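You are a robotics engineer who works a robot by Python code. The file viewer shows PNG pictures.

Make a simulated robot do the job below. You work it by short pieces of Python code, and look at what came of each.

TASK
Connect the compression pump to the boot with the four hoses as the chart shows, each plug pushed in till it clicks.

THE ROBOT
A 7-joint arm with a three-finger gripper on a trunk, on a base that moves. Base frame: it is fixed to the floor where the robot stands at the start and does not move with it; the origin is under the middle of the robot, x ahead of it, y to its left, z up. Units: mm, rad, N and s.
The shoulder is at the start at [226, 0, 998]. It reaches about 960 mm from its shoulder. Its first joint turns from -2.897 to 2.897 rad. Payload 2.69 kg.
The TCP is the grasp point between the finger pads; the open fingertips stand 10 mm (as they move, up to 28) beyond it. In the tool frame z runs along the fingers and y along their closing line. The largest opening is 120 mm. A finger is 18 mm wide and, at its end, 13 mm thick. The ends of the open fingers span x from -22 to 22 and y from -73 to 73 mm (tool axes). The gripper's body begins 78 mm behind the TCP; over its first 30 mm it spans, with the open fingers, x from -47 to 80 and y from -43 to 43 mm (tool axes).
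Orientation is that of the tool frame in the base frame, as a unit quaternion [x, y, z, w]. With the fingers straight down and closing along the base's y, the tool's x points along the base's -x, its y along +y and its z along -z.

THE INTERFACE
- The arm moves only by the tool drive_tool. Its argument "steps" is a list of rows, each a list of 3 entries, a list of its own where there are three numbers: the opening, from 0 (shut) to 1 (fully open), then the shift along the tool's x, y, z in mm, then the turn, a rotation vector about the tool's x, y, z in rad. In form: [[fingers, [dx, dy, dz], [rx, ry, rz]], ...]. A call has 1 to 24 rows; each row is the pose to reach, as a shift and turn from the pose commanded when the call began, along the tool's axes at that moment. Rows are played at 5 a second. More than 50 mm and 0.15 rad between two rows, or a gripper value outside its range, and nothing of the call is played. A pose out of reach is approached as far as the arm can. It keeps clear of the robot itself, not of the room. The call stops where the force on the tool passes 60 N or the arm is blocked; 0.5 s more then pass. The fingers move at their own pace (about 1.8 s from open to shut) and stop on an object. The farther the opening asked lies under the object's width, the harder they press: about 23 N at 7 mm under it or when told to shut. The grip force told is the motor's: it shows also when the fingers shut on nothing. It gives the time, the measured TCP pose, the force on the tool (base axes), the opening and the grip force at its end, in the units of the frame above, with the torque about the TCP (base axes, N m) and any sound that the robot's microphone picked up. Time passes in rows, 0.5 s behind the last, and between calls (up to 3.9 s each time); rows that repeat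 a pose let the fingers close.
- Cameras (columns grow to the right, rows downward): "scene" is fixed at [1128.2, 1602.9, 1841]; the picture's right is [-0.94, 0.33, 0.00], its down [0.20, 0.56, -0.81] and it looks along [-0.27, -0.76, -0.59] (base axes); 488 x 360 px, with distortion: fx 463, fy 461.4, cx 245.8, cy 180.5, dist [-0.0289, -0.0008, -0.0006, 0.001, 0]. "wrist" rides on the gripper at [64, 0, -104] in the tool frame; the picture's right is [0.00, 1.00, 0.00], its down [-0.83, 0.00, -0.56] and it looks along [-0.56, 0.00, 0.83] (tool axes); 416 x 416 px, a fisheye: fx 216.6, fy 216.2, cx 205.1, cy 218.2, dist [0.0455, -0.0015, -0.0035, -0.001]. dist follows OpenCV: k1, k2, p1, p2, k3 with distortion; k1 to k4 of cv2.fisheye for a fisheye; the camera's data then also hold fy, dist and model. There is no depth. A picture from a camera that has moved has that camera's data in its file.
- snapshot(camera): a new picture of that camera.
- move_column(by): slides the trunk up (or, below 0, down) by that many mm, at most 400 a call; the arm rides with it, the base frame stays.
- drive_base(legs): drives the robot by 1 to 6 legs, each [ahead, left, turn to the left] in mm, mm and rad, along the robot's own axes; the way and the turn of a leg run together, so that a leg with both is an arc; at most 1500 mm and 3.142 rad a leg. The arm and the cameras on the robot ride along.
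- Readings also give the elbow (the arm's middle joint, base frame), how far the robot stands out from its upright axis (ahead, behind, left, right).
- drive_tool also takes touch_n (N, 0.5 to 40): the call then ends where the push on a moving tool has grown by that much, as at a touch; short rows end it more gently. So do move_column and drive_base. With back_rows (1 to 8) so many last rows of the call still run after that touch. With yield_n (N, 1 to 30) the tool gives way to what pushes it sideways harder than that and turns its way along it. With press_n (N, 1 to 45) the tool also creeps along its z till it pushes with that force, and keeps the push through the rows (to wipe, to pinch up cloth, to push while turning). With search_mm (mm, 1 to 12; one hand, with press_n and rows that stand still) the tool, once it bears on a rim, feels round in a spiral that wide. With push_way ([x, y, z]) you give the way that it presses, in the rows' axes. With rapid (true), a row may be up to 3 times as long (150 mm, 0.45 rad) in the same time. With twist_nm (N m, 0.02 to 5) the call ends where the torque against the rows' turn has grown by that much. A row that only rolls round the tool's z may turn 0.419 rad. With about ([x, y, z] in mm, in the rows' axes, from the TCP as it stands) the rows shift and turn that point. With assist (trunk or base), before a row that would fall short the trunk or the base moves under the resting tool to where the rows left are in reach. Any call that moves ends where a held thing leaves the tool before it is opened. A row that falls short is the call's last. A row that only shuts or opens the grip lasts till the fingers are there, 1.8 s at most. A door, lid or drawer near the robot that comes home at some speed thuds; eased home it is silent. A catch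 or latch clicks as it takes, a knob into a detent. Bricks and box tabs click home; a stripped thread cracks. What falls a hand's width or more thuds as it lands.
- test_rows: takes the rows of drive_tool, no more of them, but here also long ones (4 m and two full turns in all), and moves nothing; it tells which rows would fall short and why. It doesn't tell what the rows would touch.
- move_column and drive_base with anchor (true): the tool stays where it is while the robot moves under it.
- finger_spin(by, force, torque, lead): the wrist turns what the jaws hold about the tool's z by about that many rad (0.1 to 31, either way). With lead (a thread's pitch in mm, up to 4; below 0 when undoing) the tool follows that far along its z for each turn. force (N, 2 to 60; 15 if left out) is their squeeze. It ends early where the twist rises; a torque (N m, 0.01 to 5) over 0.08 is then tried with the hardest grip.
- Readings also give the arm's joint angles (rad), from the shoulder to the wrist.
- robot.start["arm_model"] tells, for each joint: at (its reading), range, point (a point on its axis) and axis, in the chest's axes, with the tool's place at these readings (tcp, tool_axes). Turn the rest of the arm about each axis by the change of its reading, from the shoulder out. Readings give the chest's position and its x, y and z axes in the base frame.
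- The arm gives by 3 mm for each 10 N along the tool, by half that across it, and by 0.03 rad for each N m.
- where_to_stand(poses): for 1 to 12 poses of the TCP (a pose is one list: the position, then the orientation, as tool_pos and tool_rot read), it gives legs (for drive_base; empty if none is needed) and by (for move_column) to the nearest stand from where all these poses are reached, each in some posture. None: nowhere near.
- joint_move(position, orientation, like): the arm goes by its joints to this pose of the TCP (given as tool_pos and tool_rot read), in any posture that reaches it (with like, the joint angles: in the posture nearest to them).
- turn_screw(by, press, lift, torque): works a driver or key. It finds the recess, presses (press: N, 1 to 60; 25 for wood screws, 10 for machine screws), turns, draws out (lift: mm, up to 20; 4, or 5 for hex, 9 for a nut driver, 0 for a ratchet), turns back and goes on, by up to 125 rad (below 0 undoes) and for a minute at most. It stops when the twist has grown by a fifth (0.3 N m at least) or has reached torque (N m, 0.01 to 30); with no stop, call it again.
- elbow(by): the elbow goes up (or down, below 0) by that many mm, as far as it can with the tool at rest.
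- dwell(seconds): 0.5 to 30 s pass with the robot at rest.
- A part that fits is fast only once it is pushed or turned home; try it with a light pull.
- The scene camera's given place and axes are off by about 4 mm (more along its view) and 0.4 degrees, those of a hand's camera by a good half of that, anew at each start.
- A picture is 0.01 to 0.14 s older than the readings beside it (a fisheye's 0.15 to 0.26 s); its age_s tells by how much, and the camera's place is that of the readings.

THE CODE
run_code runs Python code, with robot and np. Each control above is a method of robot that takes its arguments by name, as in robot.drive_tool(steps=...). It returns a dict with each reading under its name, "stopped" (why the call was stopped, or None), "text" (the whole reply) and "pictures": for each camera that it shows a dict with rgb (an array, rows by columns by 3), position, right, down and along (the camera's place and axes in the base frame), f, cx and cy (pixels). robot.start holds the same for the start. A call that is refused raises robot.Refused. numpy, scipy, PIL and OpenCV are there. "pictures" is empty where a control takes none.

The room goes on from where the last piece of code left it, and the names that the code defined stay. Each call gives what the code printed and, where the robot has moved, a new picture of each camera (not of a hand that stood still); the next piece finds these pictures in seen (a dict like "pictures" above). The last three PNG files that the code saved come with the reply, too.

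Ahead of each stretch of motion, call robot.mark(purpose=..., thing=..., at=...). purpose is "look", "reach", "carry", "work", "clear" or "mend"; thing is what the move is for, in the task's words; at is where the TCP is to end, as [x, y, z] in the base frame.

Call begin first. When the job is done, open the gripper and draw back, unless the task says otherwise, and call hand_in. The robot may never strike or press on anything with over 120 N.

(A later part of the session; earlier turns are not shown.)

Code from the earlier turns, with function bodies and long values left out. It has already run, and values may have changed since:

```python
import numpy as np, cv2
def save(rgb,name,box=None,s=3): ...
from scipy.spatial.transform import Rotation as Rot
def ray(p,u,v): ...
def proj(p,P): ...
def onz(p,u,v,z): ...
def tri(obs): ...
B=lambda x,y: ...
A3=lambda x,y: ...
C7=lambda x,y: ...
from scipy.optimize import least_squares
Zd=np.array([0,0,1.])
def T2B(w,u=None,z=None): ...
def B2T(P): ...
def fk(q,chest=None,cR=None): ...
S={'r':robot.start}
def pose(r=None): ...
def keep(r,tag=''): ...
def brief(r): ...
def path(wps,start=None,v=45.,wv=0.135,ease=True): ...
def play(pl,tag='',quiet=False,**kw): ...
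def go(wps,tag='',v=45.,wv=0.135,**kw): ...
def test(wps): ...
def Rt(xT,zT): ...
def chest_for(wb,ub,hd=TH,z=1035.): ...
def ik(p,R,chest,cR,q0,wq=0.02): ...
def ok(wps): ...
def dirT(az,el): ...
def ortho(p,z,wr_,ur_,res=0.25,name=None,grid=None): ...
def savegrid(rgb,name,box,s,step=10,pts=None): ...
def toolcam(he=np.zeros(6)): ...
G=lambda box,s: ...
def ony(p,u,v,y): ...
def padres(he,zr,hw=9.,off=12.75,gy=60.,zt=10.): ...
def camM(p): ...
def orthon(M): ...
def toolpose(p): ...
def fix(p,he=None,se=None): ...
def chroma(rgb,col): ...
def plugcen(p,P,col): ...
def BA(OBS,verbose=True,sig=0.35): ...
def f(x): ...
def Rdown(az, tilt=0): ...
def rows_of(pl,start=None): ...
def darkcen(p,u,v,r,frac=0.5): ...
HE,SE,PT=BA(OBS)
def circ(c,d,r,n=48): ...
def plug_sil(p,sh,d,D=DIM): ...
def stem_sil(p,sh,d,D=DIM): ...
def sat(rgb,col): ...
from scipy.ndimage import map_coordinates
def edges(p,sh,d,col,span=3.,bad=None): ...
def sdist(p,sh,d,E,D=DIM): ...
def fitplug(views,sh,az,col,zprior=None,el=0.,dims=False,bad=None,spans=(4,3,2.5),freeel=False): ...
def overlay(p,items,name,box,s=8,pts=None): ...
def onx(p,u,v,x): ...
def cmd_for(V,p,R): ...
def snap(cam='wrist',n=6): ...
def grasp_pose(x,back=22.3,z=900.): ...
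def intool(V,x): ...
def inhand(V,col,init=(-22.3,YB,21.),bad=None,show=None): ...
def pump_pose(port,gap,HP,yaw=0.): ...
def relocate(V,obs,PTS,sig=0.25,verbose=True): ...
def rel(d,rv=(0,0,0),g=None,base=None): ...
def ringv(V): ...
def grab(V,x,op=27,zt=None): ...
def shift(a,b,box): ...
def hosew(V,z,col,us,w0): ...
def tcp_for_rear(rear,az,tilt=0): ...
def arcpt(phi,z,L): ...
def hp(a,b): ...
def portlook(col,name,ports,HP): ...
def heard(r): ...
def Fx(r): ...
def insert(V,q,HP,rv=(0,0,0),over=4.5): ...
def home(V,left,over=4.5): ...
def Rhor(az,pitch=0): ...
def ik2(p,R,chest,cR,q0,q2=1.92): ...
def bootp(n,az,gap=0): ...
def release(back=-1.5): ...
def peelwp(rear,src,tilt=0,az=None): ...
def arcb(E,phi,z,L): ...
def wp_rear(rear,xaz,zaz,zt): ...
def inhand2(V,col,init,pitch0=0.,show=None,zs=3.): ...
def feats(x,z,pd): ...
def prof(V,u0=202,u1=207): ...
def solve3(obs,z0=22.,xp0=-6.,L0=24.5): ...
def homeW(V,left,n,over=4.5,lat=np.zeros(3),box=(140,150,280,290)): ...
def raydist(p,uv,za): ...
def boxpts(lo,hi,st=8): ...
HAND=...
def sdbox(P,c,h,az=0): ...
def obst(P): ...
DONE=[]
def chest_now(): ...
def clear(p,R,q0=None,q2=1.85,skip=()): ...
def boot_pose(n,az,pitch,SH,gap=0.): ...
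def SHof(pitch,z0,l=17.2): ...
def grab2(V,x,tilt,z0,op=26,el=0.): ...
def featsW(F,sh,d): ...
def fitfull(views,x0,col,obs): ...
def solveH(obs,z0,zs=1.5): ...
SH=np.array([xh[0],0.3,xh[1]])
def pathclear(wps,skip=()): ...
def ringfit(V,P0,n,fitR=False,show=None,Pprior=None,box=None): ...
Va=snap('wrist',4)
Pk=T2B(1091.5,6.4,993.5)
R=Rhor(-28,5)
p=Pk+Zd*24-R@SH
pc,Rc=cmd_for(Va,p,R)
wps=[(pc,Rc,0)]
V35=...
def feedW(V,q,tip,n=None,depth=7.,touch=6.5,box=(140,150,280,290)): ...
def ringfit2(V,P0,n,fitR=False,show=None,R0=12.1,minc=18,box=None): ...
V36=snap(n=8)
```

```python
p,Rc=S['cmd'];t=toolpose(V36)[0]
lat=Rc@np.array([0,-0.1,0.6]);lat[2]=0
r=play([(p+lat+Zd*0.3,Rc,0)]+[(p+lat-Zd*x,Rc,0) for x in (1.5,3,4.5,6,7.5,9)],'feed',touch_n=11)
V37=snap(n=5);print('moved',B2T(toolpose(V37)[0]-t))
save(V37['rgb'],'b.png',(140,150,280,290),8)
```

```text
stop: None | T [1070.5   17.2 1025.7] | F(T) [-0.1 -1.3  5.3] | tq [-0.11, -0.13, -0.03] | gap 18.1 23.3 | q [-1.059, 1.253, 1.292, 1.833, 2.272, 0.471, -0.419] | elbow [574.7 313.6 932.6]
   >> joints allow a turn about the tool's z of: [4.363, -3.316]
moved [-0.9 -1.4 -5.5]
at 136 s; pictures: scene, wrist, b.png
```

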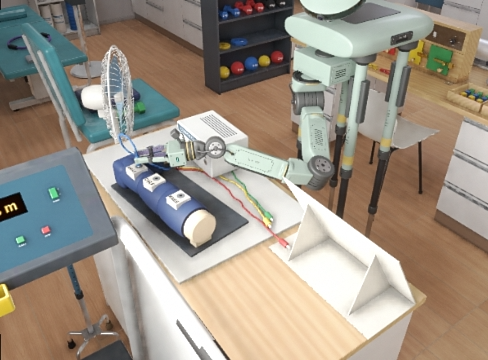

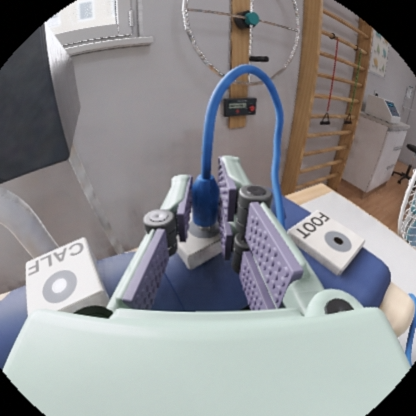

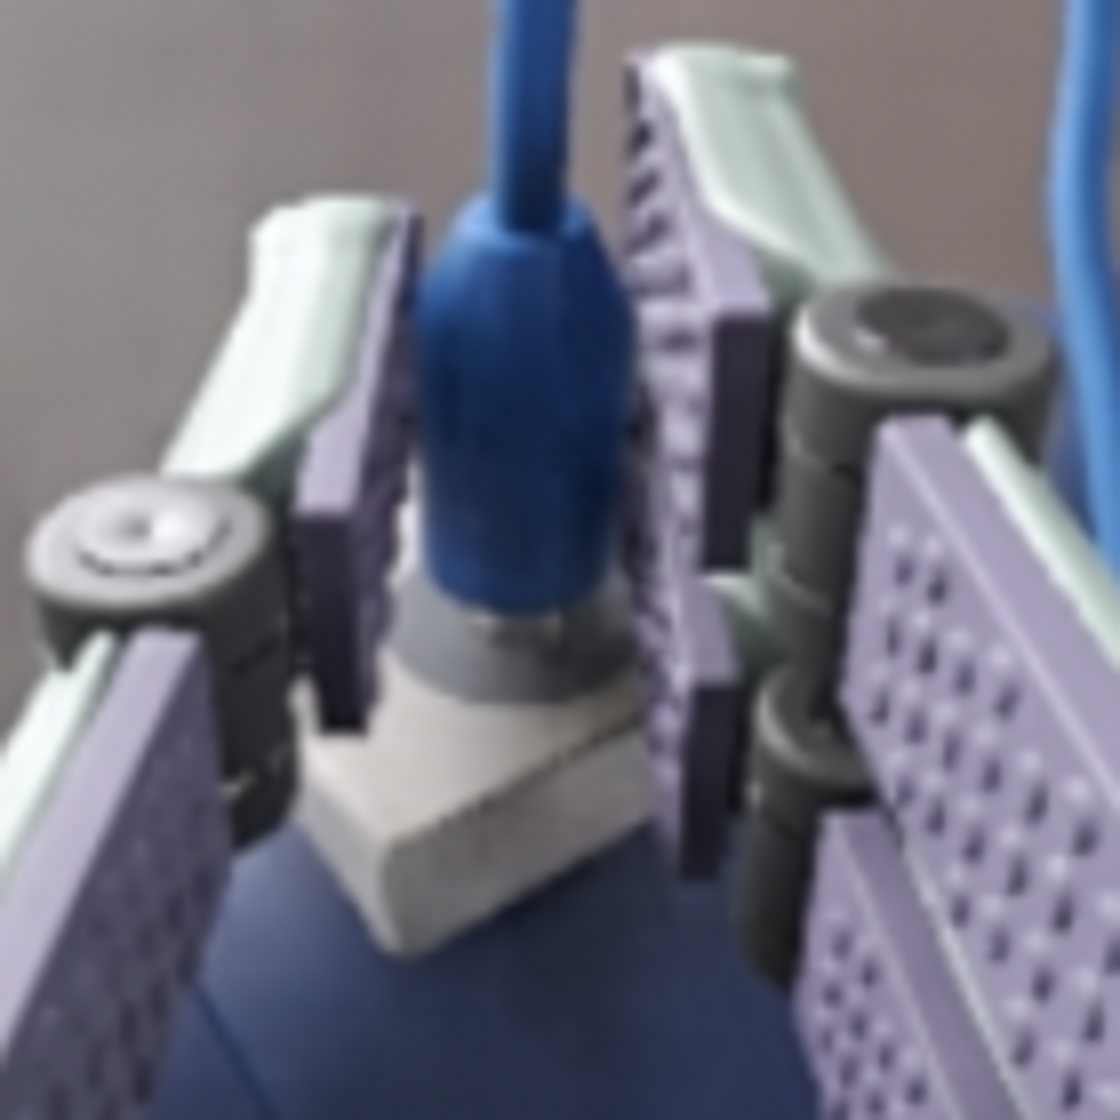

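```python
print(homeW(V37,4.5,Zd,over=8.5))
```

```text
stop: None | T [1070.8   18.2 1018.9] | F(T) [ 5.8 -1.9 17.6] | tq [-0.24, -0.4, 0.03] | gap 18.1 22.6 | q [-1.061, 1.222, 1.293, 1.834, 2.302, 0.456, -0.412] | elbow [575.  315.1 922.2]
   >> joints allow a turn about the tool's z of: [4.189, -3.316]
   >> heard: snap
moved [-0.1  0.7 -6.7] Fn 17.6
stop: None | T [1070.    17.7 1019.4] | F(T) [0.9 0.3 2.1] | tq [-0.11, -0.07, -0.01] | gap 18.1 23.2 | q [-1.059, 1.241, 1.292, 1.834, 2.278, 0.475, -0.412] | elbow [574.7 312.9 926.7]
   >> mean force: [0.17, 0.29, 2.69]
   >> joints allow a turn about the tool's z of: [4.363, -3.316]
pulled [ 2.2  0.6 -5.5]
True
at 139 s; pictures: scene, wrist, b.png, c.png
```

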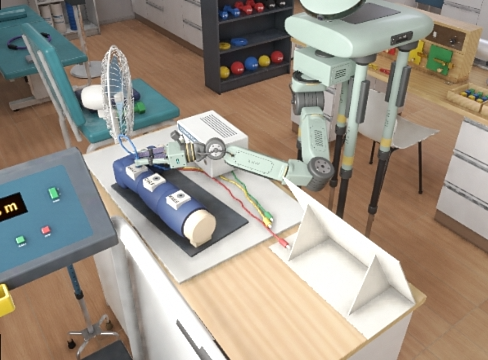

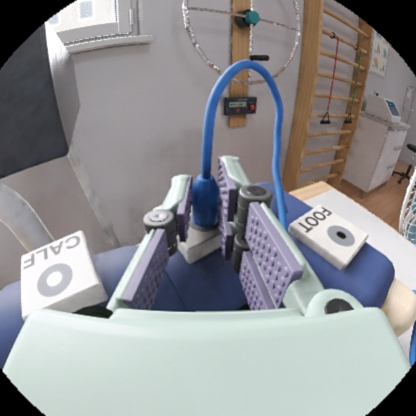

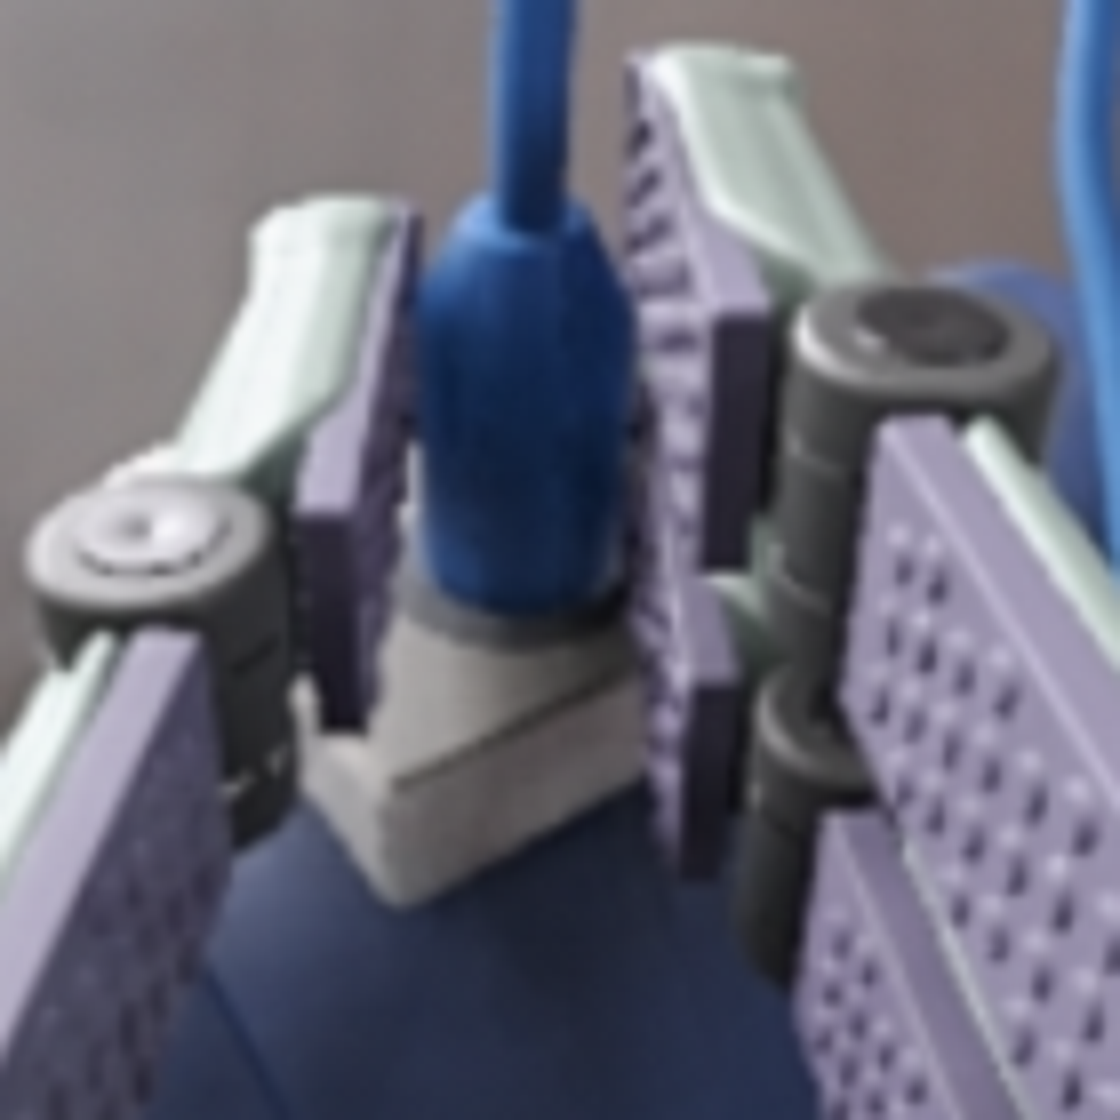

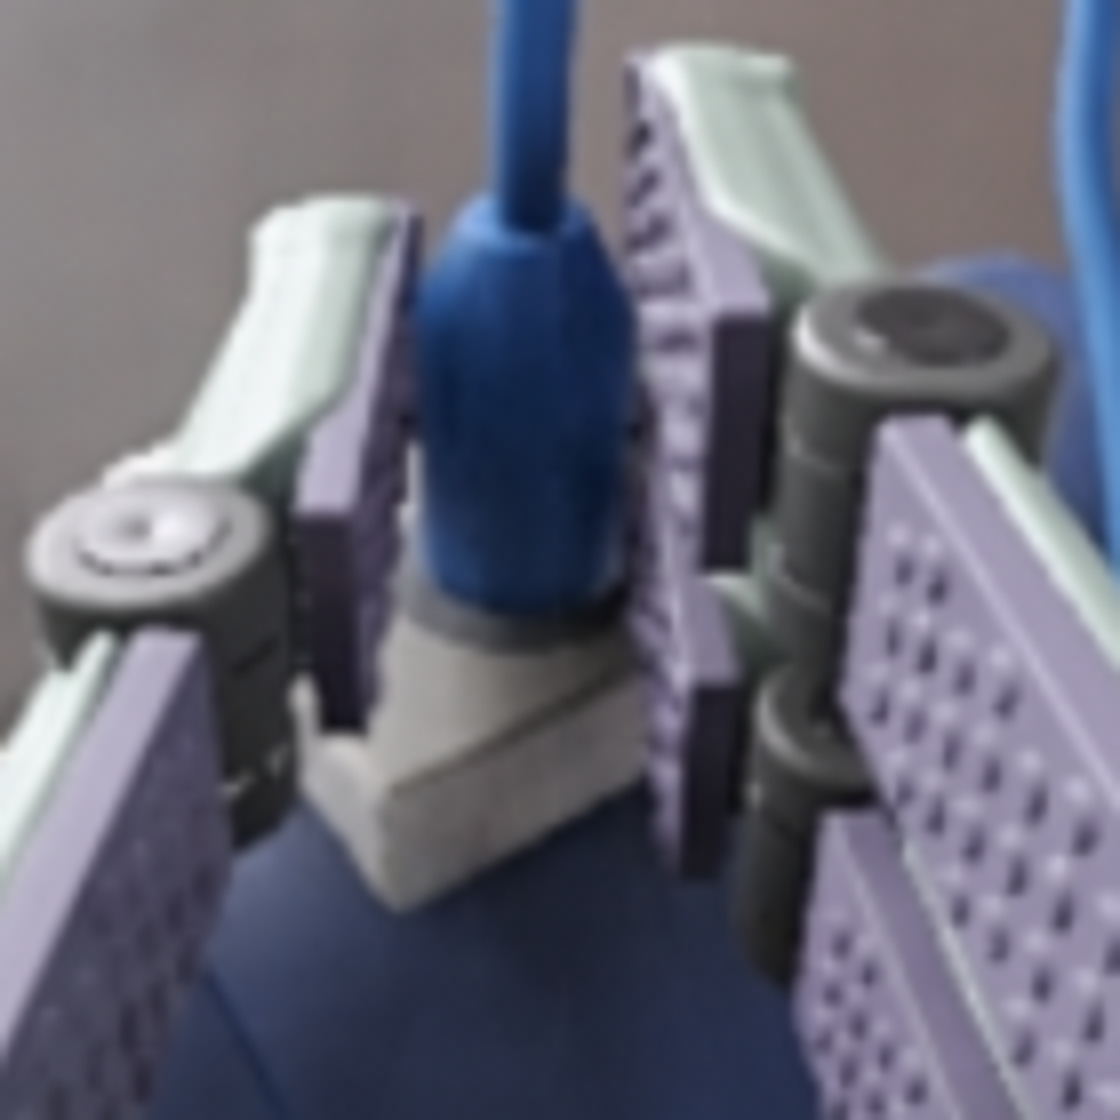

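```python
p,R=S['cmd'];print(B2T(p),B2T(pose()[0]))
r=play([(p+Zd*2.5,R,0)]+[(p+Zd*4.5,R,0)]*3,'pull')
V38=snap(n=4);save(V38['rgb'],'b.png',(140,150,280,290),8)
SCa=snap('scene',6);save(SCa['rgb'],'a.png',(90,90,330,290),6)
```

```text
[1070.    17.7 1019.4] [1070.    17.7 1019.4]
stop: None | T [1070.3   17.6 1019.7] | F(T) [-1.4  0.2 -7.5] | tq [0.01, 0.18, -0.02] | gap 18.1 23.1 | q [-1.059, 1.251, 1.292, 1.834, 2.265, 0.487, -0.412] | elbow [576.3 314.2 931.3]
   >> mean force: [-0.95, -0.26, -5.88]
   >> joints allow a turn about the tool's z of: [4.363, -3.316]
at 139 s; pictures: scene, wrist, b.png, a.png
```

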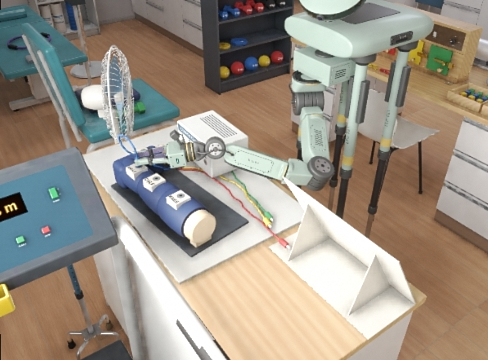

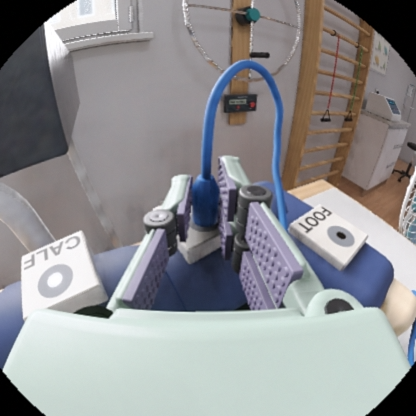

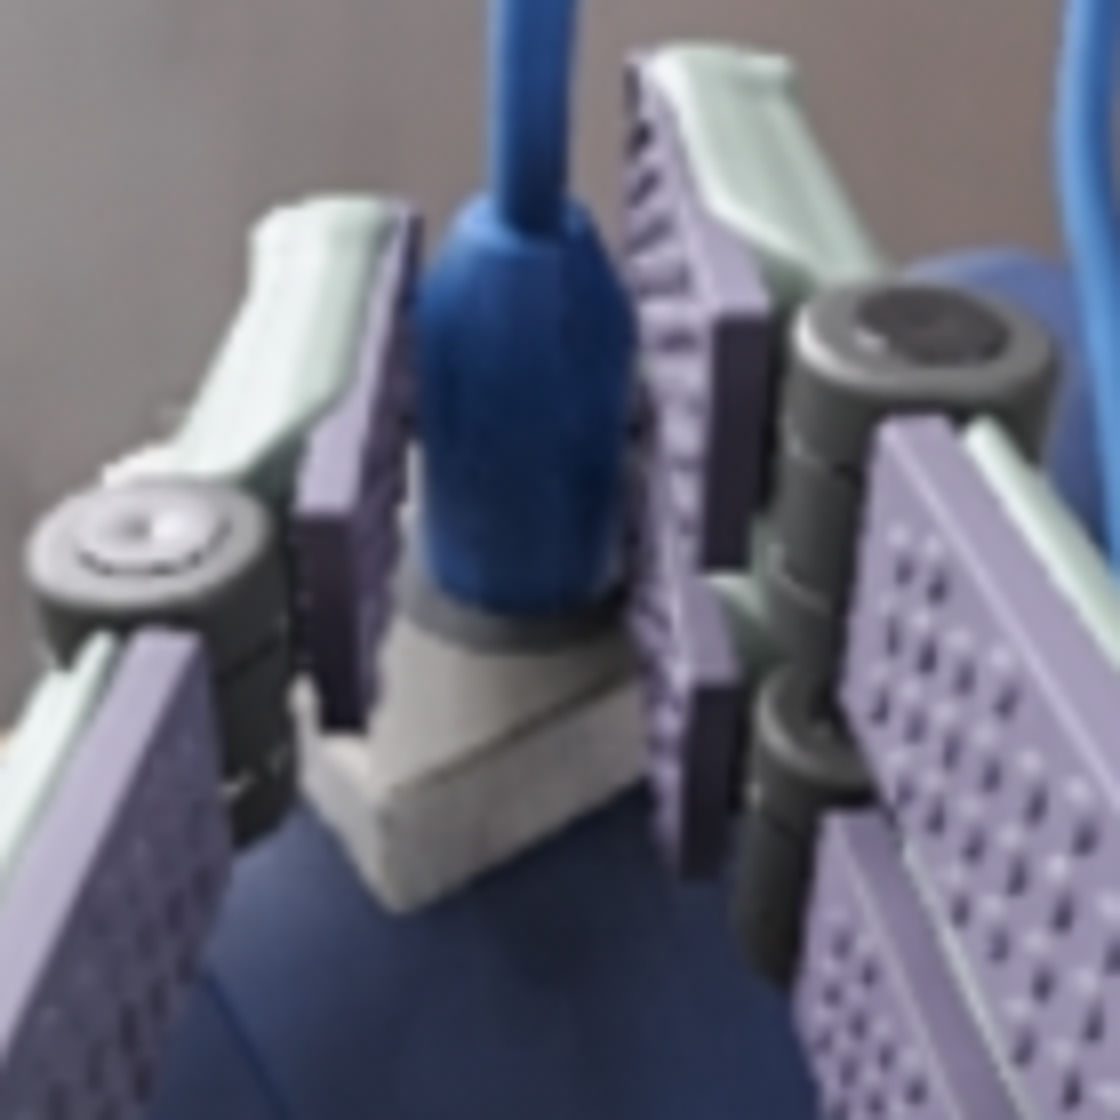

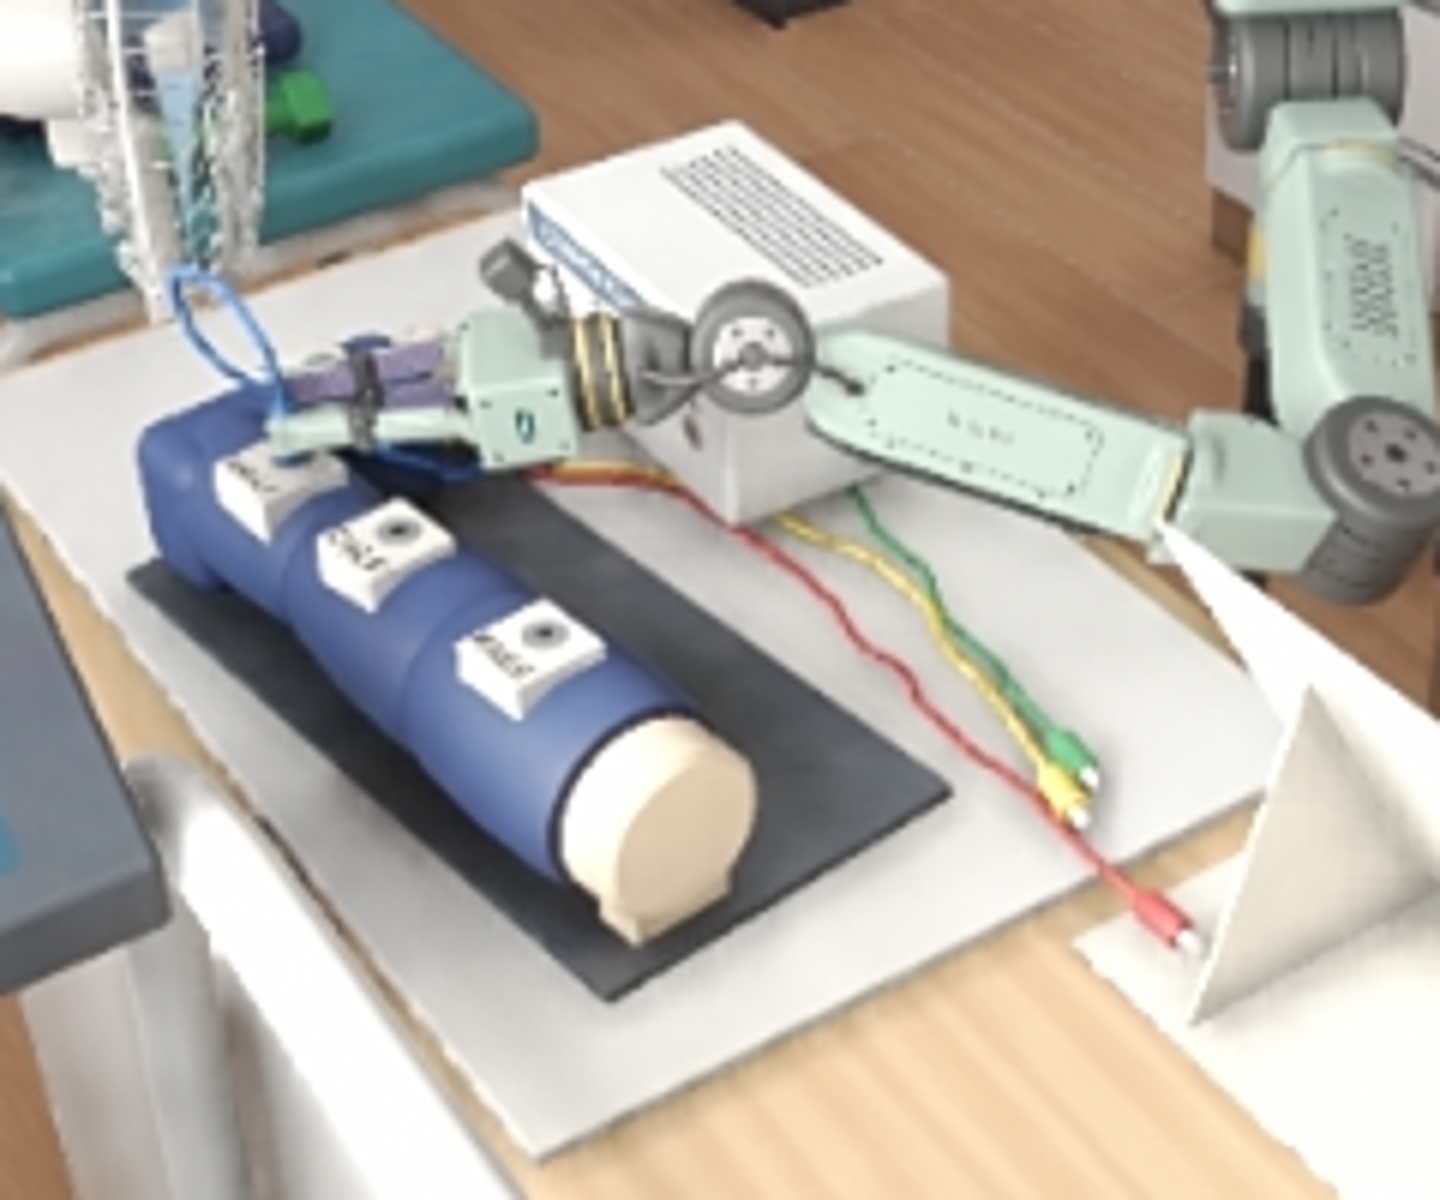

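```python
print(S['r']['text'])
print([k for k in S['r'].keys()])
F=fix(SCa)
def sc(px,py,z,box=(90,90),s=6): return B2T(onz(F,box[0]+px/s-.5,box[1]+py/s-.5,z))
for n,(a,b,z) in dict(red_sh=(1178,932,875),red_rear=(1135,897,875),red_tip=(1195,945,875),yel_sh=(1073,810,879),yel_rear=(1043,765,879),grn_sh=(1083,767,879),grn_rear=(1050,733,879),redhose=(1075,835,873),redhose2=(1000,770,873),base_corner=(1072,943,866),rib=(1195,1022,866),top=(1158,520,1104)).items(): print(n,sc(a,b,z))
```

```text
time: 139.4
tool_pos: [1025.1, 308.4, 1019.7]
tool_rot: [0.739, -0.077, 0.666, 0.066]
contact_force: [-1.4, -0.2, -7.5]
mean force: [-0.95, -0.26, -5.88]
torque: [-0.04, 0.18, -0.02]
finger_gap: 18.1
grasp_force: 23.1
joint angles: [-1.059, 1.251, 1.292, 1.834, 2.265, 0.487, -0.412]
elbow: [469.0, 459.3, 931.3]
joints allow a turn about the tool's z of: [4.363, -3.316]
trunk travel left (down, up): [-613.0, 0.0]
robot x, y, heading: [137.1, 70.7, 0.276]
stands out: [954.0, 306.0, 362.0, 306.0]
chest position: [260.7, 105.9, 1035.8]
chest axes: [[0.9615, 0.2747, -0.0007], [-0.2747, 0.9615, 0.0], [0.0006, 0.0002, 1.0]]
['stopped', 'text', 'time', 'tool_pos', 'tool_rot', 'contact_force', 'mean force', 'torque', 'finger_gap', 'grasp_force', 'joint angles', 'elbow', "joints allow a turn about the tool's z of", 'trunk travel left (down, up)', 'robot x, y, heading', 'stands out', 'chest position', 'chest axes', 'pictures']
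red_sh [845.6 485.9 875. ]
red_rear [847.3 453.6 875. ]
red_tip [844.6 498.  875. ]
yel_sh [835.3 386.2 879. ]
yel_rear [826.3 348.1 879. ]
grn_sh [809.8 361.7 879. ]
grn_rear [807.1 328.9 879. ]
redhose [842.1 397.1 873. ]
redhose2 [843.2 332.6 873. ]
base_corner [887.7 454.4 866. ]
rib [872.3 532.4 866. ]
top [ 841.6  448.2 1104. ]
at 139 s; pictures: none, as the robot has not moved
```

```python
DONE.append('ANKLE') if 'ANKLE' not in DONE else None
ch,cR=chest_now();q0=np.array(S['r']['joint angles'])
print('shoulder',B2T(fk(q0,ch,cR)[2][1]))
def tipz(p,R):
    P=HAND@R.T+p;return P[:,2].min()
for tilt in (15,20,25,30):
    for uu in (440,455,470):
        R=Rdown(-90,tilt);tip=T2B(846,uu,900);p=tip-R@np.array([0,0,28.]);p[2]+=871-tipz(p,R)
        print(tilt,uu,B2T(p),clear(p,R,skip=('table',)))
print(HAND.shape,HAND.min(0),HAND.max(0))
print(robot.start['arm_model'])
```

```text
shoulder [ 379.7   31.2 1035.7]
15 440 [846.  432.8 852.8] [('chart', 17), ('chart/arm', 31), ('leg', 97)]
15 455 [846.  447.8 852.8] [('chart', 13), ('chart/arm', 16), ('leg', 99)]
15 470 [846.  462.8 852.8] [('chart/arm', 2), ('chart', 3), ('leg', 102)]
20 440 [846.  430.4 855.4] [('chart', 29), ('chart/arm', 52), ('leg', 96)]
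20 455 [846.  445.4 855.4] [('chart', 17), ('chart/arm', 38), ('leg', 97)]
20 470 [846.  460.4 855.4] [('chart', 11), ('chart/arm', 23), ('leg', 99)]
25 440 [846.  428.2 858.1] [('chart', 39), ('chart/arm', 74), ('leg', 96)]
25 455 [846.  443.2 858.1] [('chart', 28), ('chart/arm', 59), ('leg', 96)]
25 470 [846.  458.2 858.1] [('chart', 17), ('chart/arm', 44), ('leg', 97)]
30 440 [846.  426.  860.8] [('chart', 46), ('chart/arm', 94), ('leg', 96)]
30 455 [846.  441.  860.8] [('chart', 37), ('chart/arm', 80), ('leg', 96)]
30 470 [846.  456.  860.8] [('chart', 27), ('chart/arm', 65), ('leg', 96)]
(1636, 3) [ -47.  -43. -200.] [ 85.  43. -25.]
{'at': [-0.32341, 1.93522, 1.28177, 1.64166, 1.17443, 1.81305, 1.72107], 'range': [[-2.86234, 2.86234], [-1.15192, 2.16421], [-2.56563, 2.56563], [0.03491, 2.56563], [-2.86234, 2.86234], [-2.00713, 2.00713], [-3.00197, 3.00197]], 'point': [[100.0, 0.0, 100.0], [100.0, 0.0, 0.0], [195.7, 32.1, 38.5], [426.3, 73.7, 137.7], [474.7, -28.8, 178.6], [510.2, -263.8, 237.4], [510.1, -263.8, 167.4]], 'axis': [[0.0, 0.0, -1.0], [0.3177, -0.9482, 0.0], [0.8859, 0.2969, 0.3564], [0.4145, -0.1617, -0.8956], [0.145, -0.9598, 0.2403], [0.9888, 0.1493, -0.0004], [-0.0004, -0.0005, -1.0]], 'slides': [False, False, False, False, False, False, False], 'tcp': [510.1, -263.9, 2.0], 'tool_axes': [[-1.0, 0.0005, 0.0004], [0.0005, 1.0, -0.0005], [-0.0004, -0.0005, -1.0]]}
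at 139 s; pictures: none, as the robot has not moved
```

```python
TIPS=np.array([[x,y,30.] for x,ys in ((22,(13,24)),(-22,(13,24)),(9,(-13,-24)),(-9,(-13,-24))) for y in ys])
def lowpose(w,u,R,zmin):
    p=T2B(w,u,900)-R@np.array([0,0,30.]);p[2]+=zmin-(TIPS@R.T+p)[:,2].min();return p
p0,R0=S['cmd'];fw=T2B(dirT(-28,0)) if abs(np.linalg.norm(dirT(-28,0))-1)<1e-6 else None
fw=R0[:,2].copy();fw[2]=0;fw/=np.linalg.norm(fw)
Rs=Rdown(-90,30);ps=lowpose(846,482,Rs,868)
print(B2T(ps),clear(ps,Rs,q0=[-1.2,1.9,1.3,1.3,1.3,1.9,0],skip=('table',)))
g=32/120
w1=(p0-fw*42+Zd*2,R0,g)
w2=(T2B(985,110,1075),Rhor(-45,40),g)
w3=(T2B(900,290,1030),Rhor(-78,92),g)
w4=(ps+T2B(6,-45,55),Rs,28/120)
wps=[w1,w2,w3,w4]
pathclear(wps,skip=('ANKLE plug',));ok(wps)
qq=q0.copy()
for w in wps:
    qq,e=ik2(w[0],w[1],ch,cR,qq,1.3 if w is w1 else 1.85);print(np.round(qq,2),round(e,1),B2T(fk(qq,ch,cR)[2][3]),B2T(fk(qq,ch,cR)[2][5]),clear(w[0],w[1],qq,qq[1]))
```

```text
[846. 467. 905.] [('chart', 3), ('chart/arm', 52), ('leg', 102)]
path clearance [('CALF', 16), ('pump', 21), ('leg', 26), ('chart', 27)]
test: every row is in reach
[-1.2  1.3  1.4  2.   2.3  0.5 -0.5] 0.0 [539.4 343.3 946.7] [ 824.6  144.9 1047.6] [('pump', 21), ('CALF', 34), ('leg', 37)]
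[-1.2  1.9  1.4  1.6  0.9  1.   0.5] 0.0 [ 522.8  345.8 1142.3] [ 857.6  237.5 1226.4] [('KNEE', 102), ('CALF', 103), ('leg', 105)]
[-1.1  1.9  1.3  1.3  1.4  1.9 -2. ] 0.0 [ 563.6  323.4 1143.6] [ 901.8  282.1 1265.3] [('chart', 88), ('leg', 102), ('KNEE', 105)]
[-1.3  1.9  1.5  1.6  1.8  1.7 -4.9] 0.0 [ 495.4  358.7 1136.5] [ 852.   304.3 1163.8] [('chart', 27), ('table', 100), ('leg', 101)]
at 139 s; pictures: scene, wrist
```

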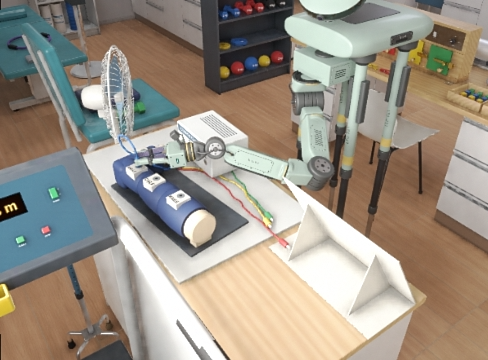

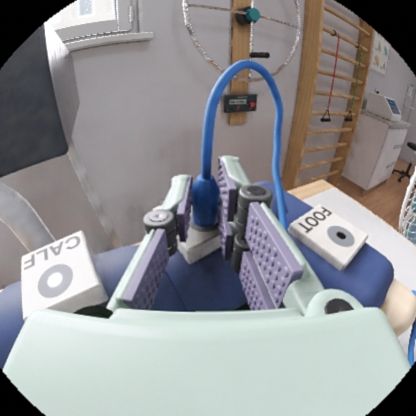

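```python
Ud=T2B(0,1,0);Wd=T2B(1,0,0)
def rollU(R,deg): return Rot.from_rotvec(Ud*np.radians(deg)).as_matrix()@R
for tilt,roll in ((25,10),(30,10),(25,14),(20,14),(30,14)):
    Rs=rollU(Rdown(-90,tilt),roll);ps=lowpose(846,480,Rs,868)
    qq,e=ik2(ps,Rs,ch,cR,np.array([-1.3,1.9,1.5,1.6,1.8,1.7,1.3]),1.85)
    print(tilt,roll,B2T(Rs[:,2]*100),B2T(ps),clear(ps,Rs,q0=qq,skip=('table',)),np.round(qq,2),B2T(fk(qq,ch,cR)[2][3]),B2T(fk(qq,ch,cR)[2][5]),np.round((TIPS@Rs.T+ps)[:,2],1))
```

```text
25 10 [-15.7  42.3 -89.3] [850.7 467.3 902.7] [('chart', 15), ('chart/arm', 36), ('leg', 87)] [-1.2  1.9  1.7  1.3  1.7  1.7  1.6] [ 526.9  348.  1129.5] [ 887.8  367.8 1112.8] [869.  870.9 887.3 889.2 869.9 868.  877.4 875.5]
30 10 [-15.   50.  -85.3] [850.5 465.  902.2] [('chart', 23), ('chart/arm', 54), ('leg', 84)] [-1.2  1.9  1.7  1.4  1.8  1.7  1.5] [ 525.1  348.9 1129.3] [ 885.9  347.3 1102.9] [868.  869.9 889.7 891.6 869.9 868.  878.8 876.9]
25 14 [-21.9  42.3 -87.9] [852.6 467.3 903.9] [('chart', 25), ('chart/arm', 40), ('leg', 79)] [-1.2  1.9  1.8  1.2  1.7  1.7  1.6] [ 543.9  339.8 1128.5] [ 904.2  367.8 1110.9] [871.6 874.3 889.7 892.3 870.7 868.  878.  875.4]
20 14 [-22.7  34.2 -91.2] [852.8 469.7 904.1] [('chart/arm', 24), ('chart', 25), ('leg', 82)] [-1.2  1.9  1.8  1.1  1.6  1.7  1.7] [ 548.4  337.5 1128.3] [ 906.3  389.2 1118.8] [872.6 875.3 887.2 889.9 870.7 868.  876.6 874. ]
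30 14 [-21.  50. -84.] [852.3 465.  903.4] [('chart', 32), ('chart/arm', 56), ('leg', 77)] [-1.2  1.9  1.8  1.3  1.8  1.7  1.6] [ 540.9  341.4 1128.4] [ 901.6  347.3 1101.2] [870.6 873.3 892.  894.7 870.7 868.  879.4 876.7]
at 139 s; pictures: none, as the robot has not moved
```

```python
Rs=rollU(Rdown(-90,30),10);ps=lowpose(846,480,Rs,868)
g=32/120
pr=p0-Zd*2.5
w1=(pr-fw*42+Zd*4,R0,g)
w2=(T2B(990,105,1075),Rdown(-45,-52),g)
w3=(T2B(915,280,1030),rollU(Rdown(-78,0),8),g)
w4=(ps+T2B(8,-40,50),Rs,28/120)
wps=[w1,w2,w3,w4]
pathclear(wps,skip=('ANKLE plug',))
qq=q0.copy()
for w in wps:
    qq,e=ik2(w[0],w[1],ch,cR,qq,1.3 if w is w1 else 1.85);print(np.round(qq,2),round(e,1),B2T(fk(qq,ch,cR)[2][3]),B2T(fk(qq,ch,cR)[2][5]),clear(w[0],w[1],qq,qq[1]))
if ok(wps):
    robot.mark(purpose='clear',thing='blue plug in ANKLE port',at=[float(v) for v in w1[0]])
    r=play([(pr,R0,g),(pr,R0,g)],'release',quiet=True)
    pl=path(wps,v=40);k=3
    r=play(pl[:k],'back',touch_n=None) if False else play(pl[:k],'back')
    V39=snap(n=2)
```

```text
path clearance [('CALF', 16), ('pump', 21), ('leg', 26), ('chart', 31)]
[-1.2  1.3  1.4  2.   2.3  0.5 -0.5] 0.0 [539.2 343.4 946.7] [ 824.6  144.9 1047.1] [('pump', 21), ('CALF', 33), ('leg', 37)]
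[-1.2  1.9  1.4  1.6  0.9  0.9  0.5] 0.0 [ 523.2  345.8 1141.8] [ 858.9  236.2 1220. ] [('CALF', 98), ('KNEE', 101), ('leg', 102)]
[-0.9  1.9  1.4  1.   1.4  2.   1.2] 0.0 [ 607.   291.6 1142.3] [ 947.8  280.  1263.1] [('KNEE', 87), ('leg', 87), ('chart', 138)]
[-1.2  1.9  1.6  1.4  1.8  1.8  1.5] 0.0 [ 534.4  343.  1134.1] [ 893.9  307.3 1152.9] [('chart', 31), ('table', 85), ('leg', 86)]
test: every row is in reach
stop: None | T [1024.8   51.6 1035.2] | F(T) [-0.  -0.5  0.6] | tq [-0.02, -0.0, -0.01] | gap 32.1 0.0 | q [-1.234, 1.463, 1.363, 1.908, 1.84, 0.464, -0.215] | elbow [ 530.3  357.1 1006.9]
   >> joints allow a turn about the tool's z of: [4.538, -3.142]
at 141 s; pictures: scene, wrist
```

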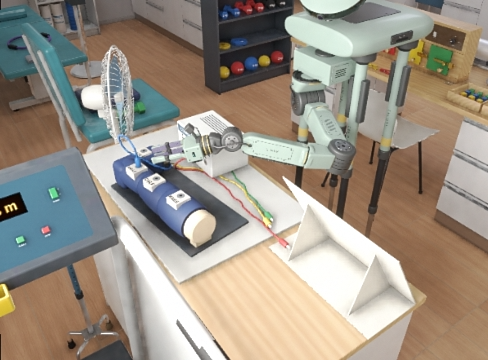

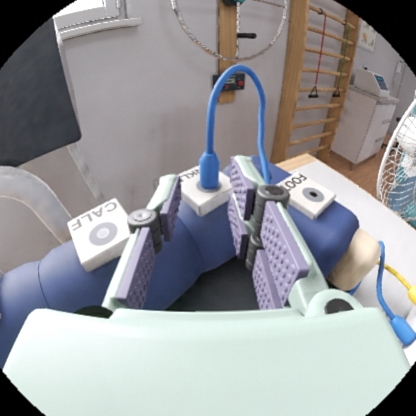

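```python
robot.mark(purpose='mend',thing='red hose far plug: draw it out from under the chart',at=[float(v) for v in ps])
r=go([w2,w3,w4],'hover red',v=42)
V40=snap(n=6);save(V40['rgb'],'a.png',None,3)
SCa=snap('scene',4);save(SCa['rgb'],'b.png',(150,90,400,300),5)
```

```text
stop: None | T [862.3 425.9 952.2] | F(T) [ 0.5 -0.2  0.9] | tq [0.03, 0.02, 0.04] | gap 28.5 0.0 | q [-1.187, 1.943, 1.723, 1.381, 1.672, 1.731, 1.499] | elbow [ 535.   332.6 1163.6]
   >> joints allow a turn about the tool's z of: [1.396, -4.538]
at 145 s; pictures: scene, wrist, a.png, b.png
```

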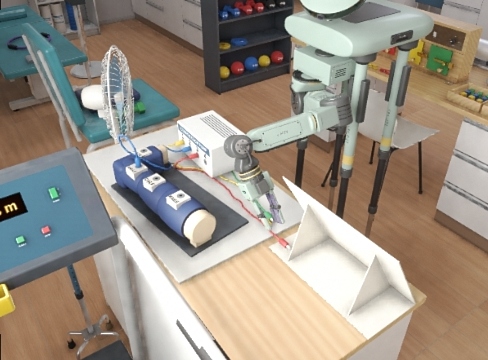

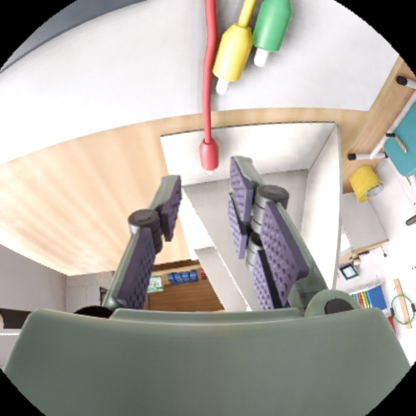

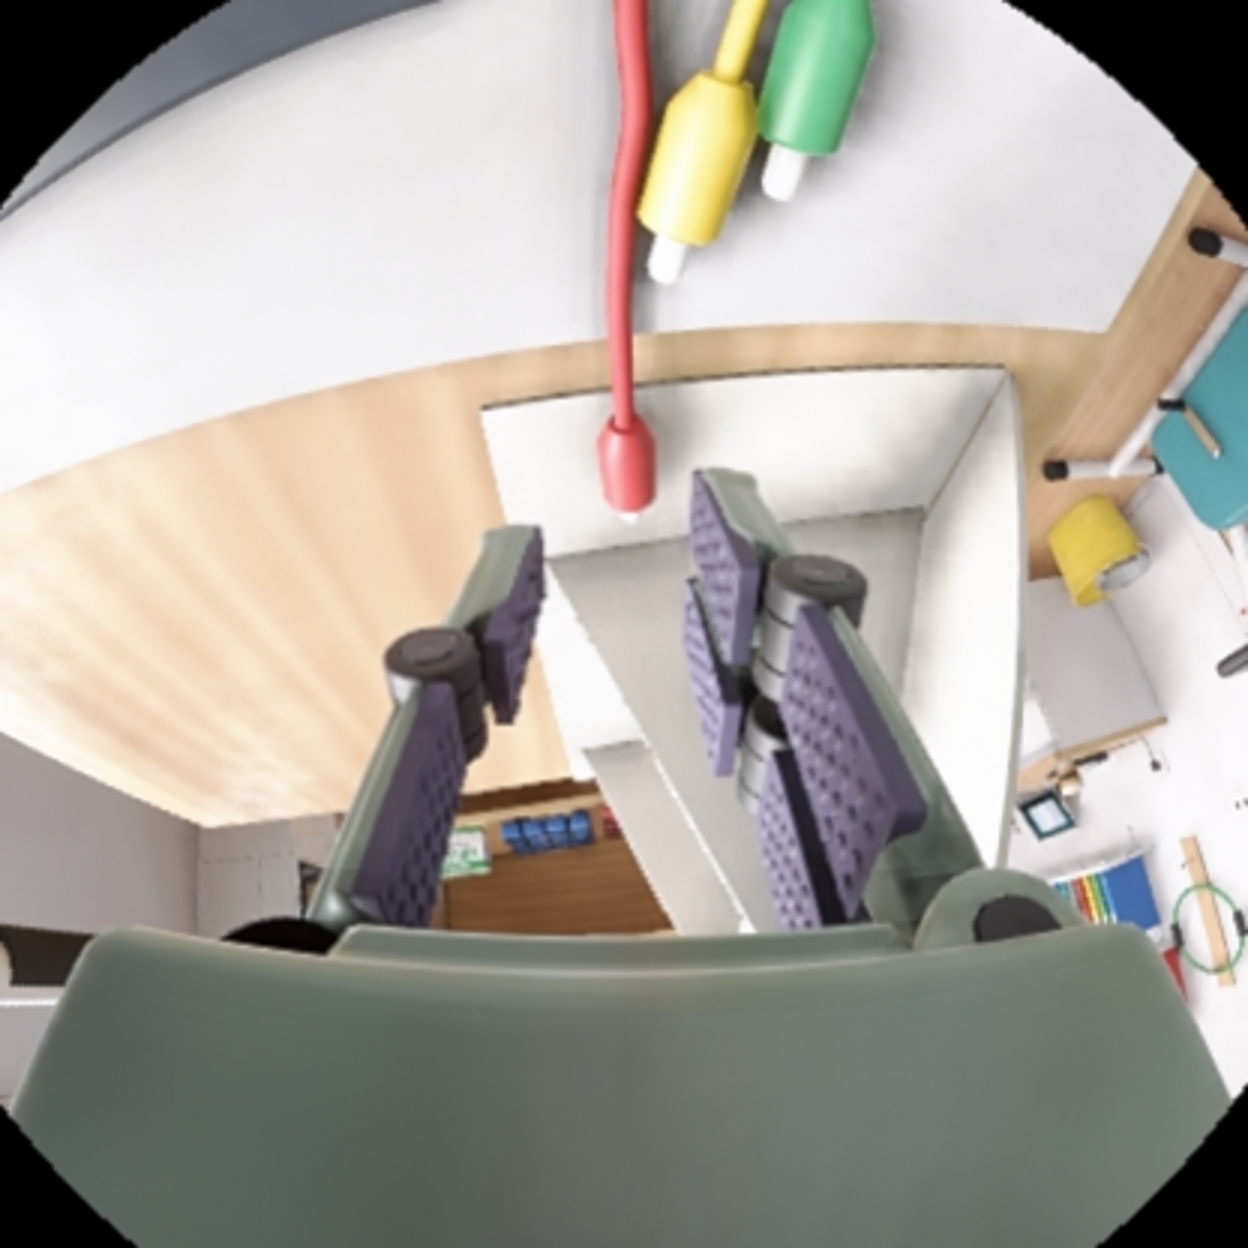

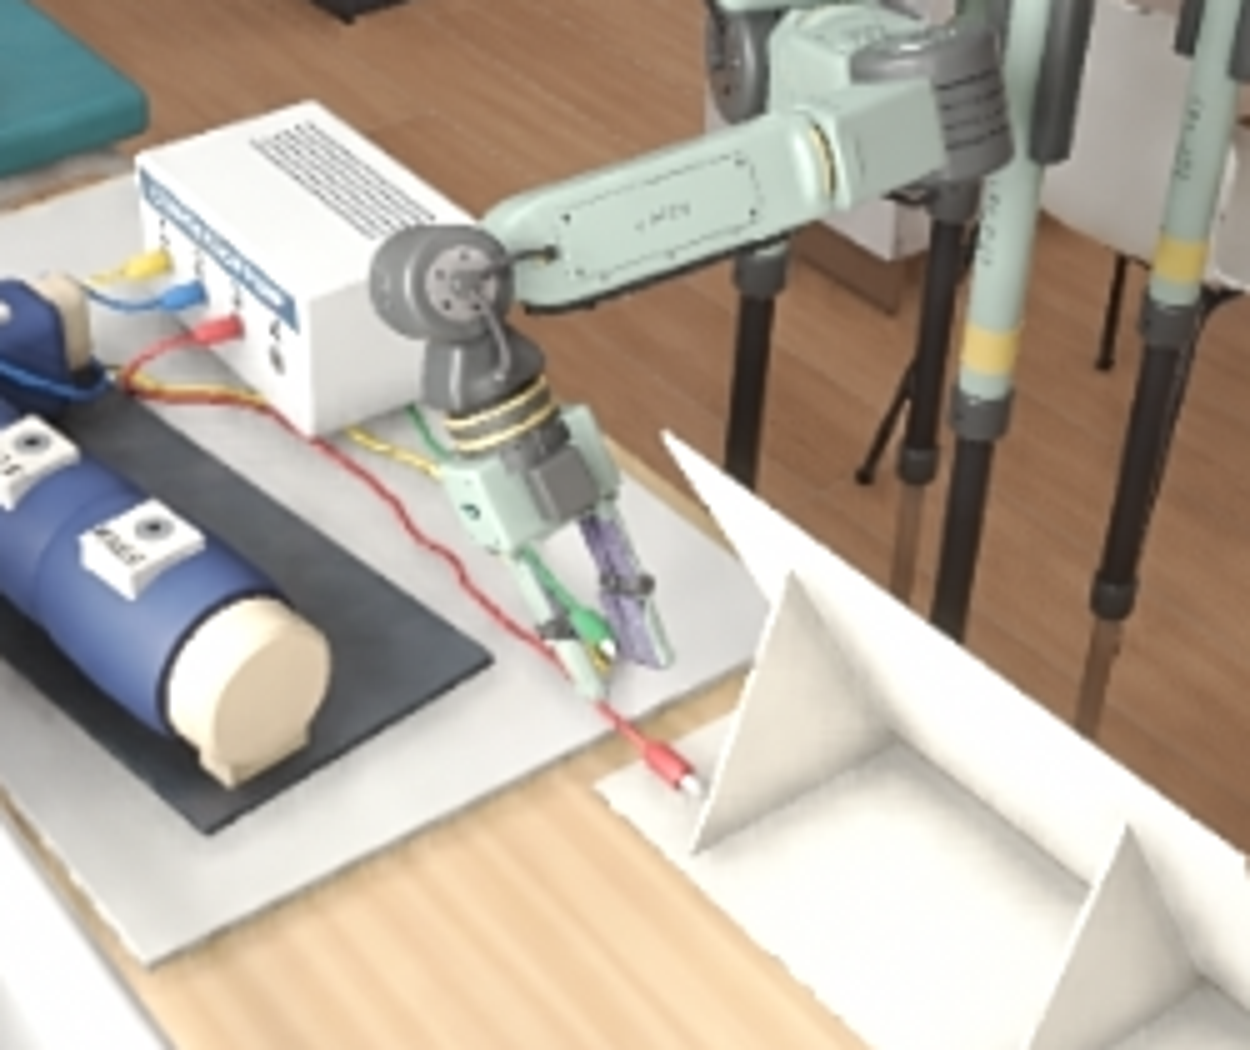

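```python
F40=fix(V40)
xr,n_,rms=fitplug([F40],T2B(846,486,875),90,'red',zprior=None);print('red',np.round(xr,1),n_,rms)
xr2,n_,rms=fitplug([F40],T2B(846,486,875),90,'red',zprior=875);print('red',np.round(xr2,1),n_,rms)
xr3,n_,rms=fitplug([F40,fix(SCa)],T2B(846,486,875),90,'red');print('red',np.round(xr3,1),n_,rms)
xy,n_,rms=fitplug([F40],T2B(835,384,879),72,'yel',zprior=879.1);print('yel',np.round(xy,1),n_,rms)
xg,n_,rms=fitplug([F40],T2B(810,362,879),80,'grn',zprior=879.1);print('grn',np.round(xg,1),n_,rms)
ortho(F40,876,(760,920),(300,540),0.2,'a.png',20)
for n,(a,b,z) in dict(corner=(483,408,866),rib0=(548,558,866),rib1=(922,507,866),base0=(1005,368,866),edge=(630,335,870)).items(): print(n,B2T(onz(F40,a/3-.33,b/3-.33,z)))
```

```text
red [841.3 490.6 865.3  93.1  -0.    9.   25.    9.5] [90] 0.13384345411869056
red [843.1 479.3 875.   93.   -0.    8.7  25.    9.5] [98] 0.2987976743963589
red [842.3 484.1 870.8  93.1  -0.    8.9  25.    9.5] [96, 33] 0.3311755794116591
yel [834.4 385.7 879.1  76.6  -0.    9.1  25.    9.5] [148] 0.20091826177668975
grn [810.7 365.4 879.1  82.   -0.    9.   25.    9.5] [162] 0.4095054183659073
corner [883.6 443.5 866. ]
rib0 [872.1 521.9 866. ]
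rib1 [713.2 520.2 866. ]
base0 [710.4 442.5 866. ]
edge [842.3 421.9 870. ]
at 145 s; pictures: a.png
```

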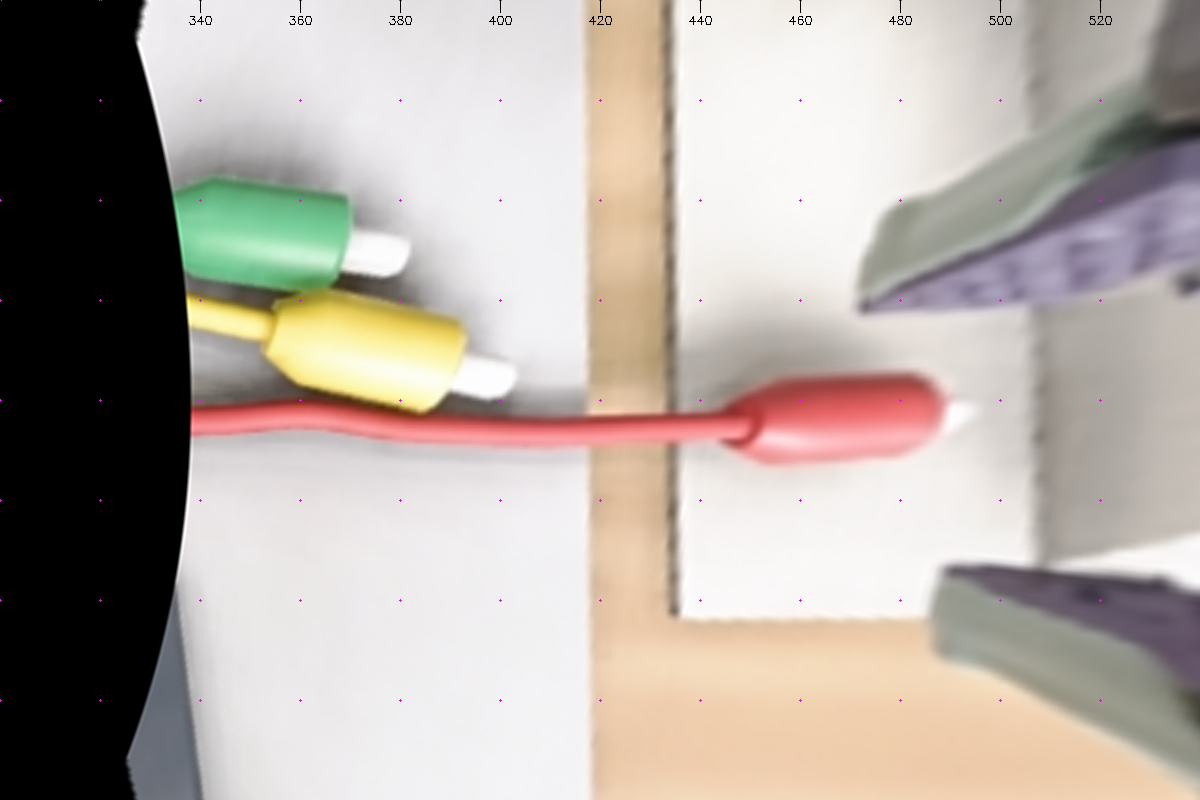

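```python
Rs=rollU(Rdown(93+180,30),10)
axis_pt=T2B(842.4,486-12.5,869.5)   # middle of the plug body
# tool point that should lie on the plug axis: x=6.5,y=0, about 2.5 mm behind the tip
pt=axis_pt-Rs@np.array([6.5,0.3,27.5])
print(B2T(pt),np.round((TIPS@Rs.T+pt)[:,2],1),clear(pt,Rs,skip=('table',)))
pg,Rg=cmd_for(V40,pt,Rs)
wps=[(pg+Zd*22-Ud*8,Rg,27/120),(pg+Zd*4,Rg,27/120)]
pathclear(wps,skip=('table',))
if ok(wps):
    r=go(wps,'down red',v=15,touch_n=3)
    V41=snap(n=5);save(V41['rgb'],'a.png',(130,110,290,270),7)
    x,n_,rms=fitplug([fix(V41)],T2B(842,486,869.5),93,'red');print(np.round(x,1),n_,rms)
    x,n_,rms=fitplug([fix(V41),F40,fix(SCa)],T2B(842,486,869.5),93,'red');print(np.round(x,1),n_,rms)
    t,R=toolpose(V41);print(np.round((TIPS@R.T+t)[:,2],1))
```

```text
[847.8 465.4 896. ] [861.8 863.7 883.8 885.7 863.8 861.9 872.8 870.9] [('chart', 26), ('chart/arm', 64), ('leg', 81)]
path clearance [('chart', 21), ('chart/arm', 64), ('leg', 84)]
test: every row is in reach
stop: None | T [848.4 465.4 898.2] | F(T) [ 0.5 -0.5  1.3] | tq [0.02, 0.01, 0.02] | gap 27.1 0.1 | q [-1.216, 1.873, 1.794, 1.36, 1.735, 1.662, 1.471] | elbow [ 528.3  340.8 1137.8]
   >> joints allow a turn about the tool's z of: [1.396, -4.538]
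[840.6 489.4 865.1  93.1  -0.    9.   25.    9.5] [127] 0.2302319300224701
[840.8 489.7 865.   92.8  -0.    9.   25.    9.5] [126, 91, 16] 0.40179474563348994
[864.9 866.8 887.1 889.  867.  865.1 876.  874.1]
at 148 s; pictures: scene, wrist, a.png
```

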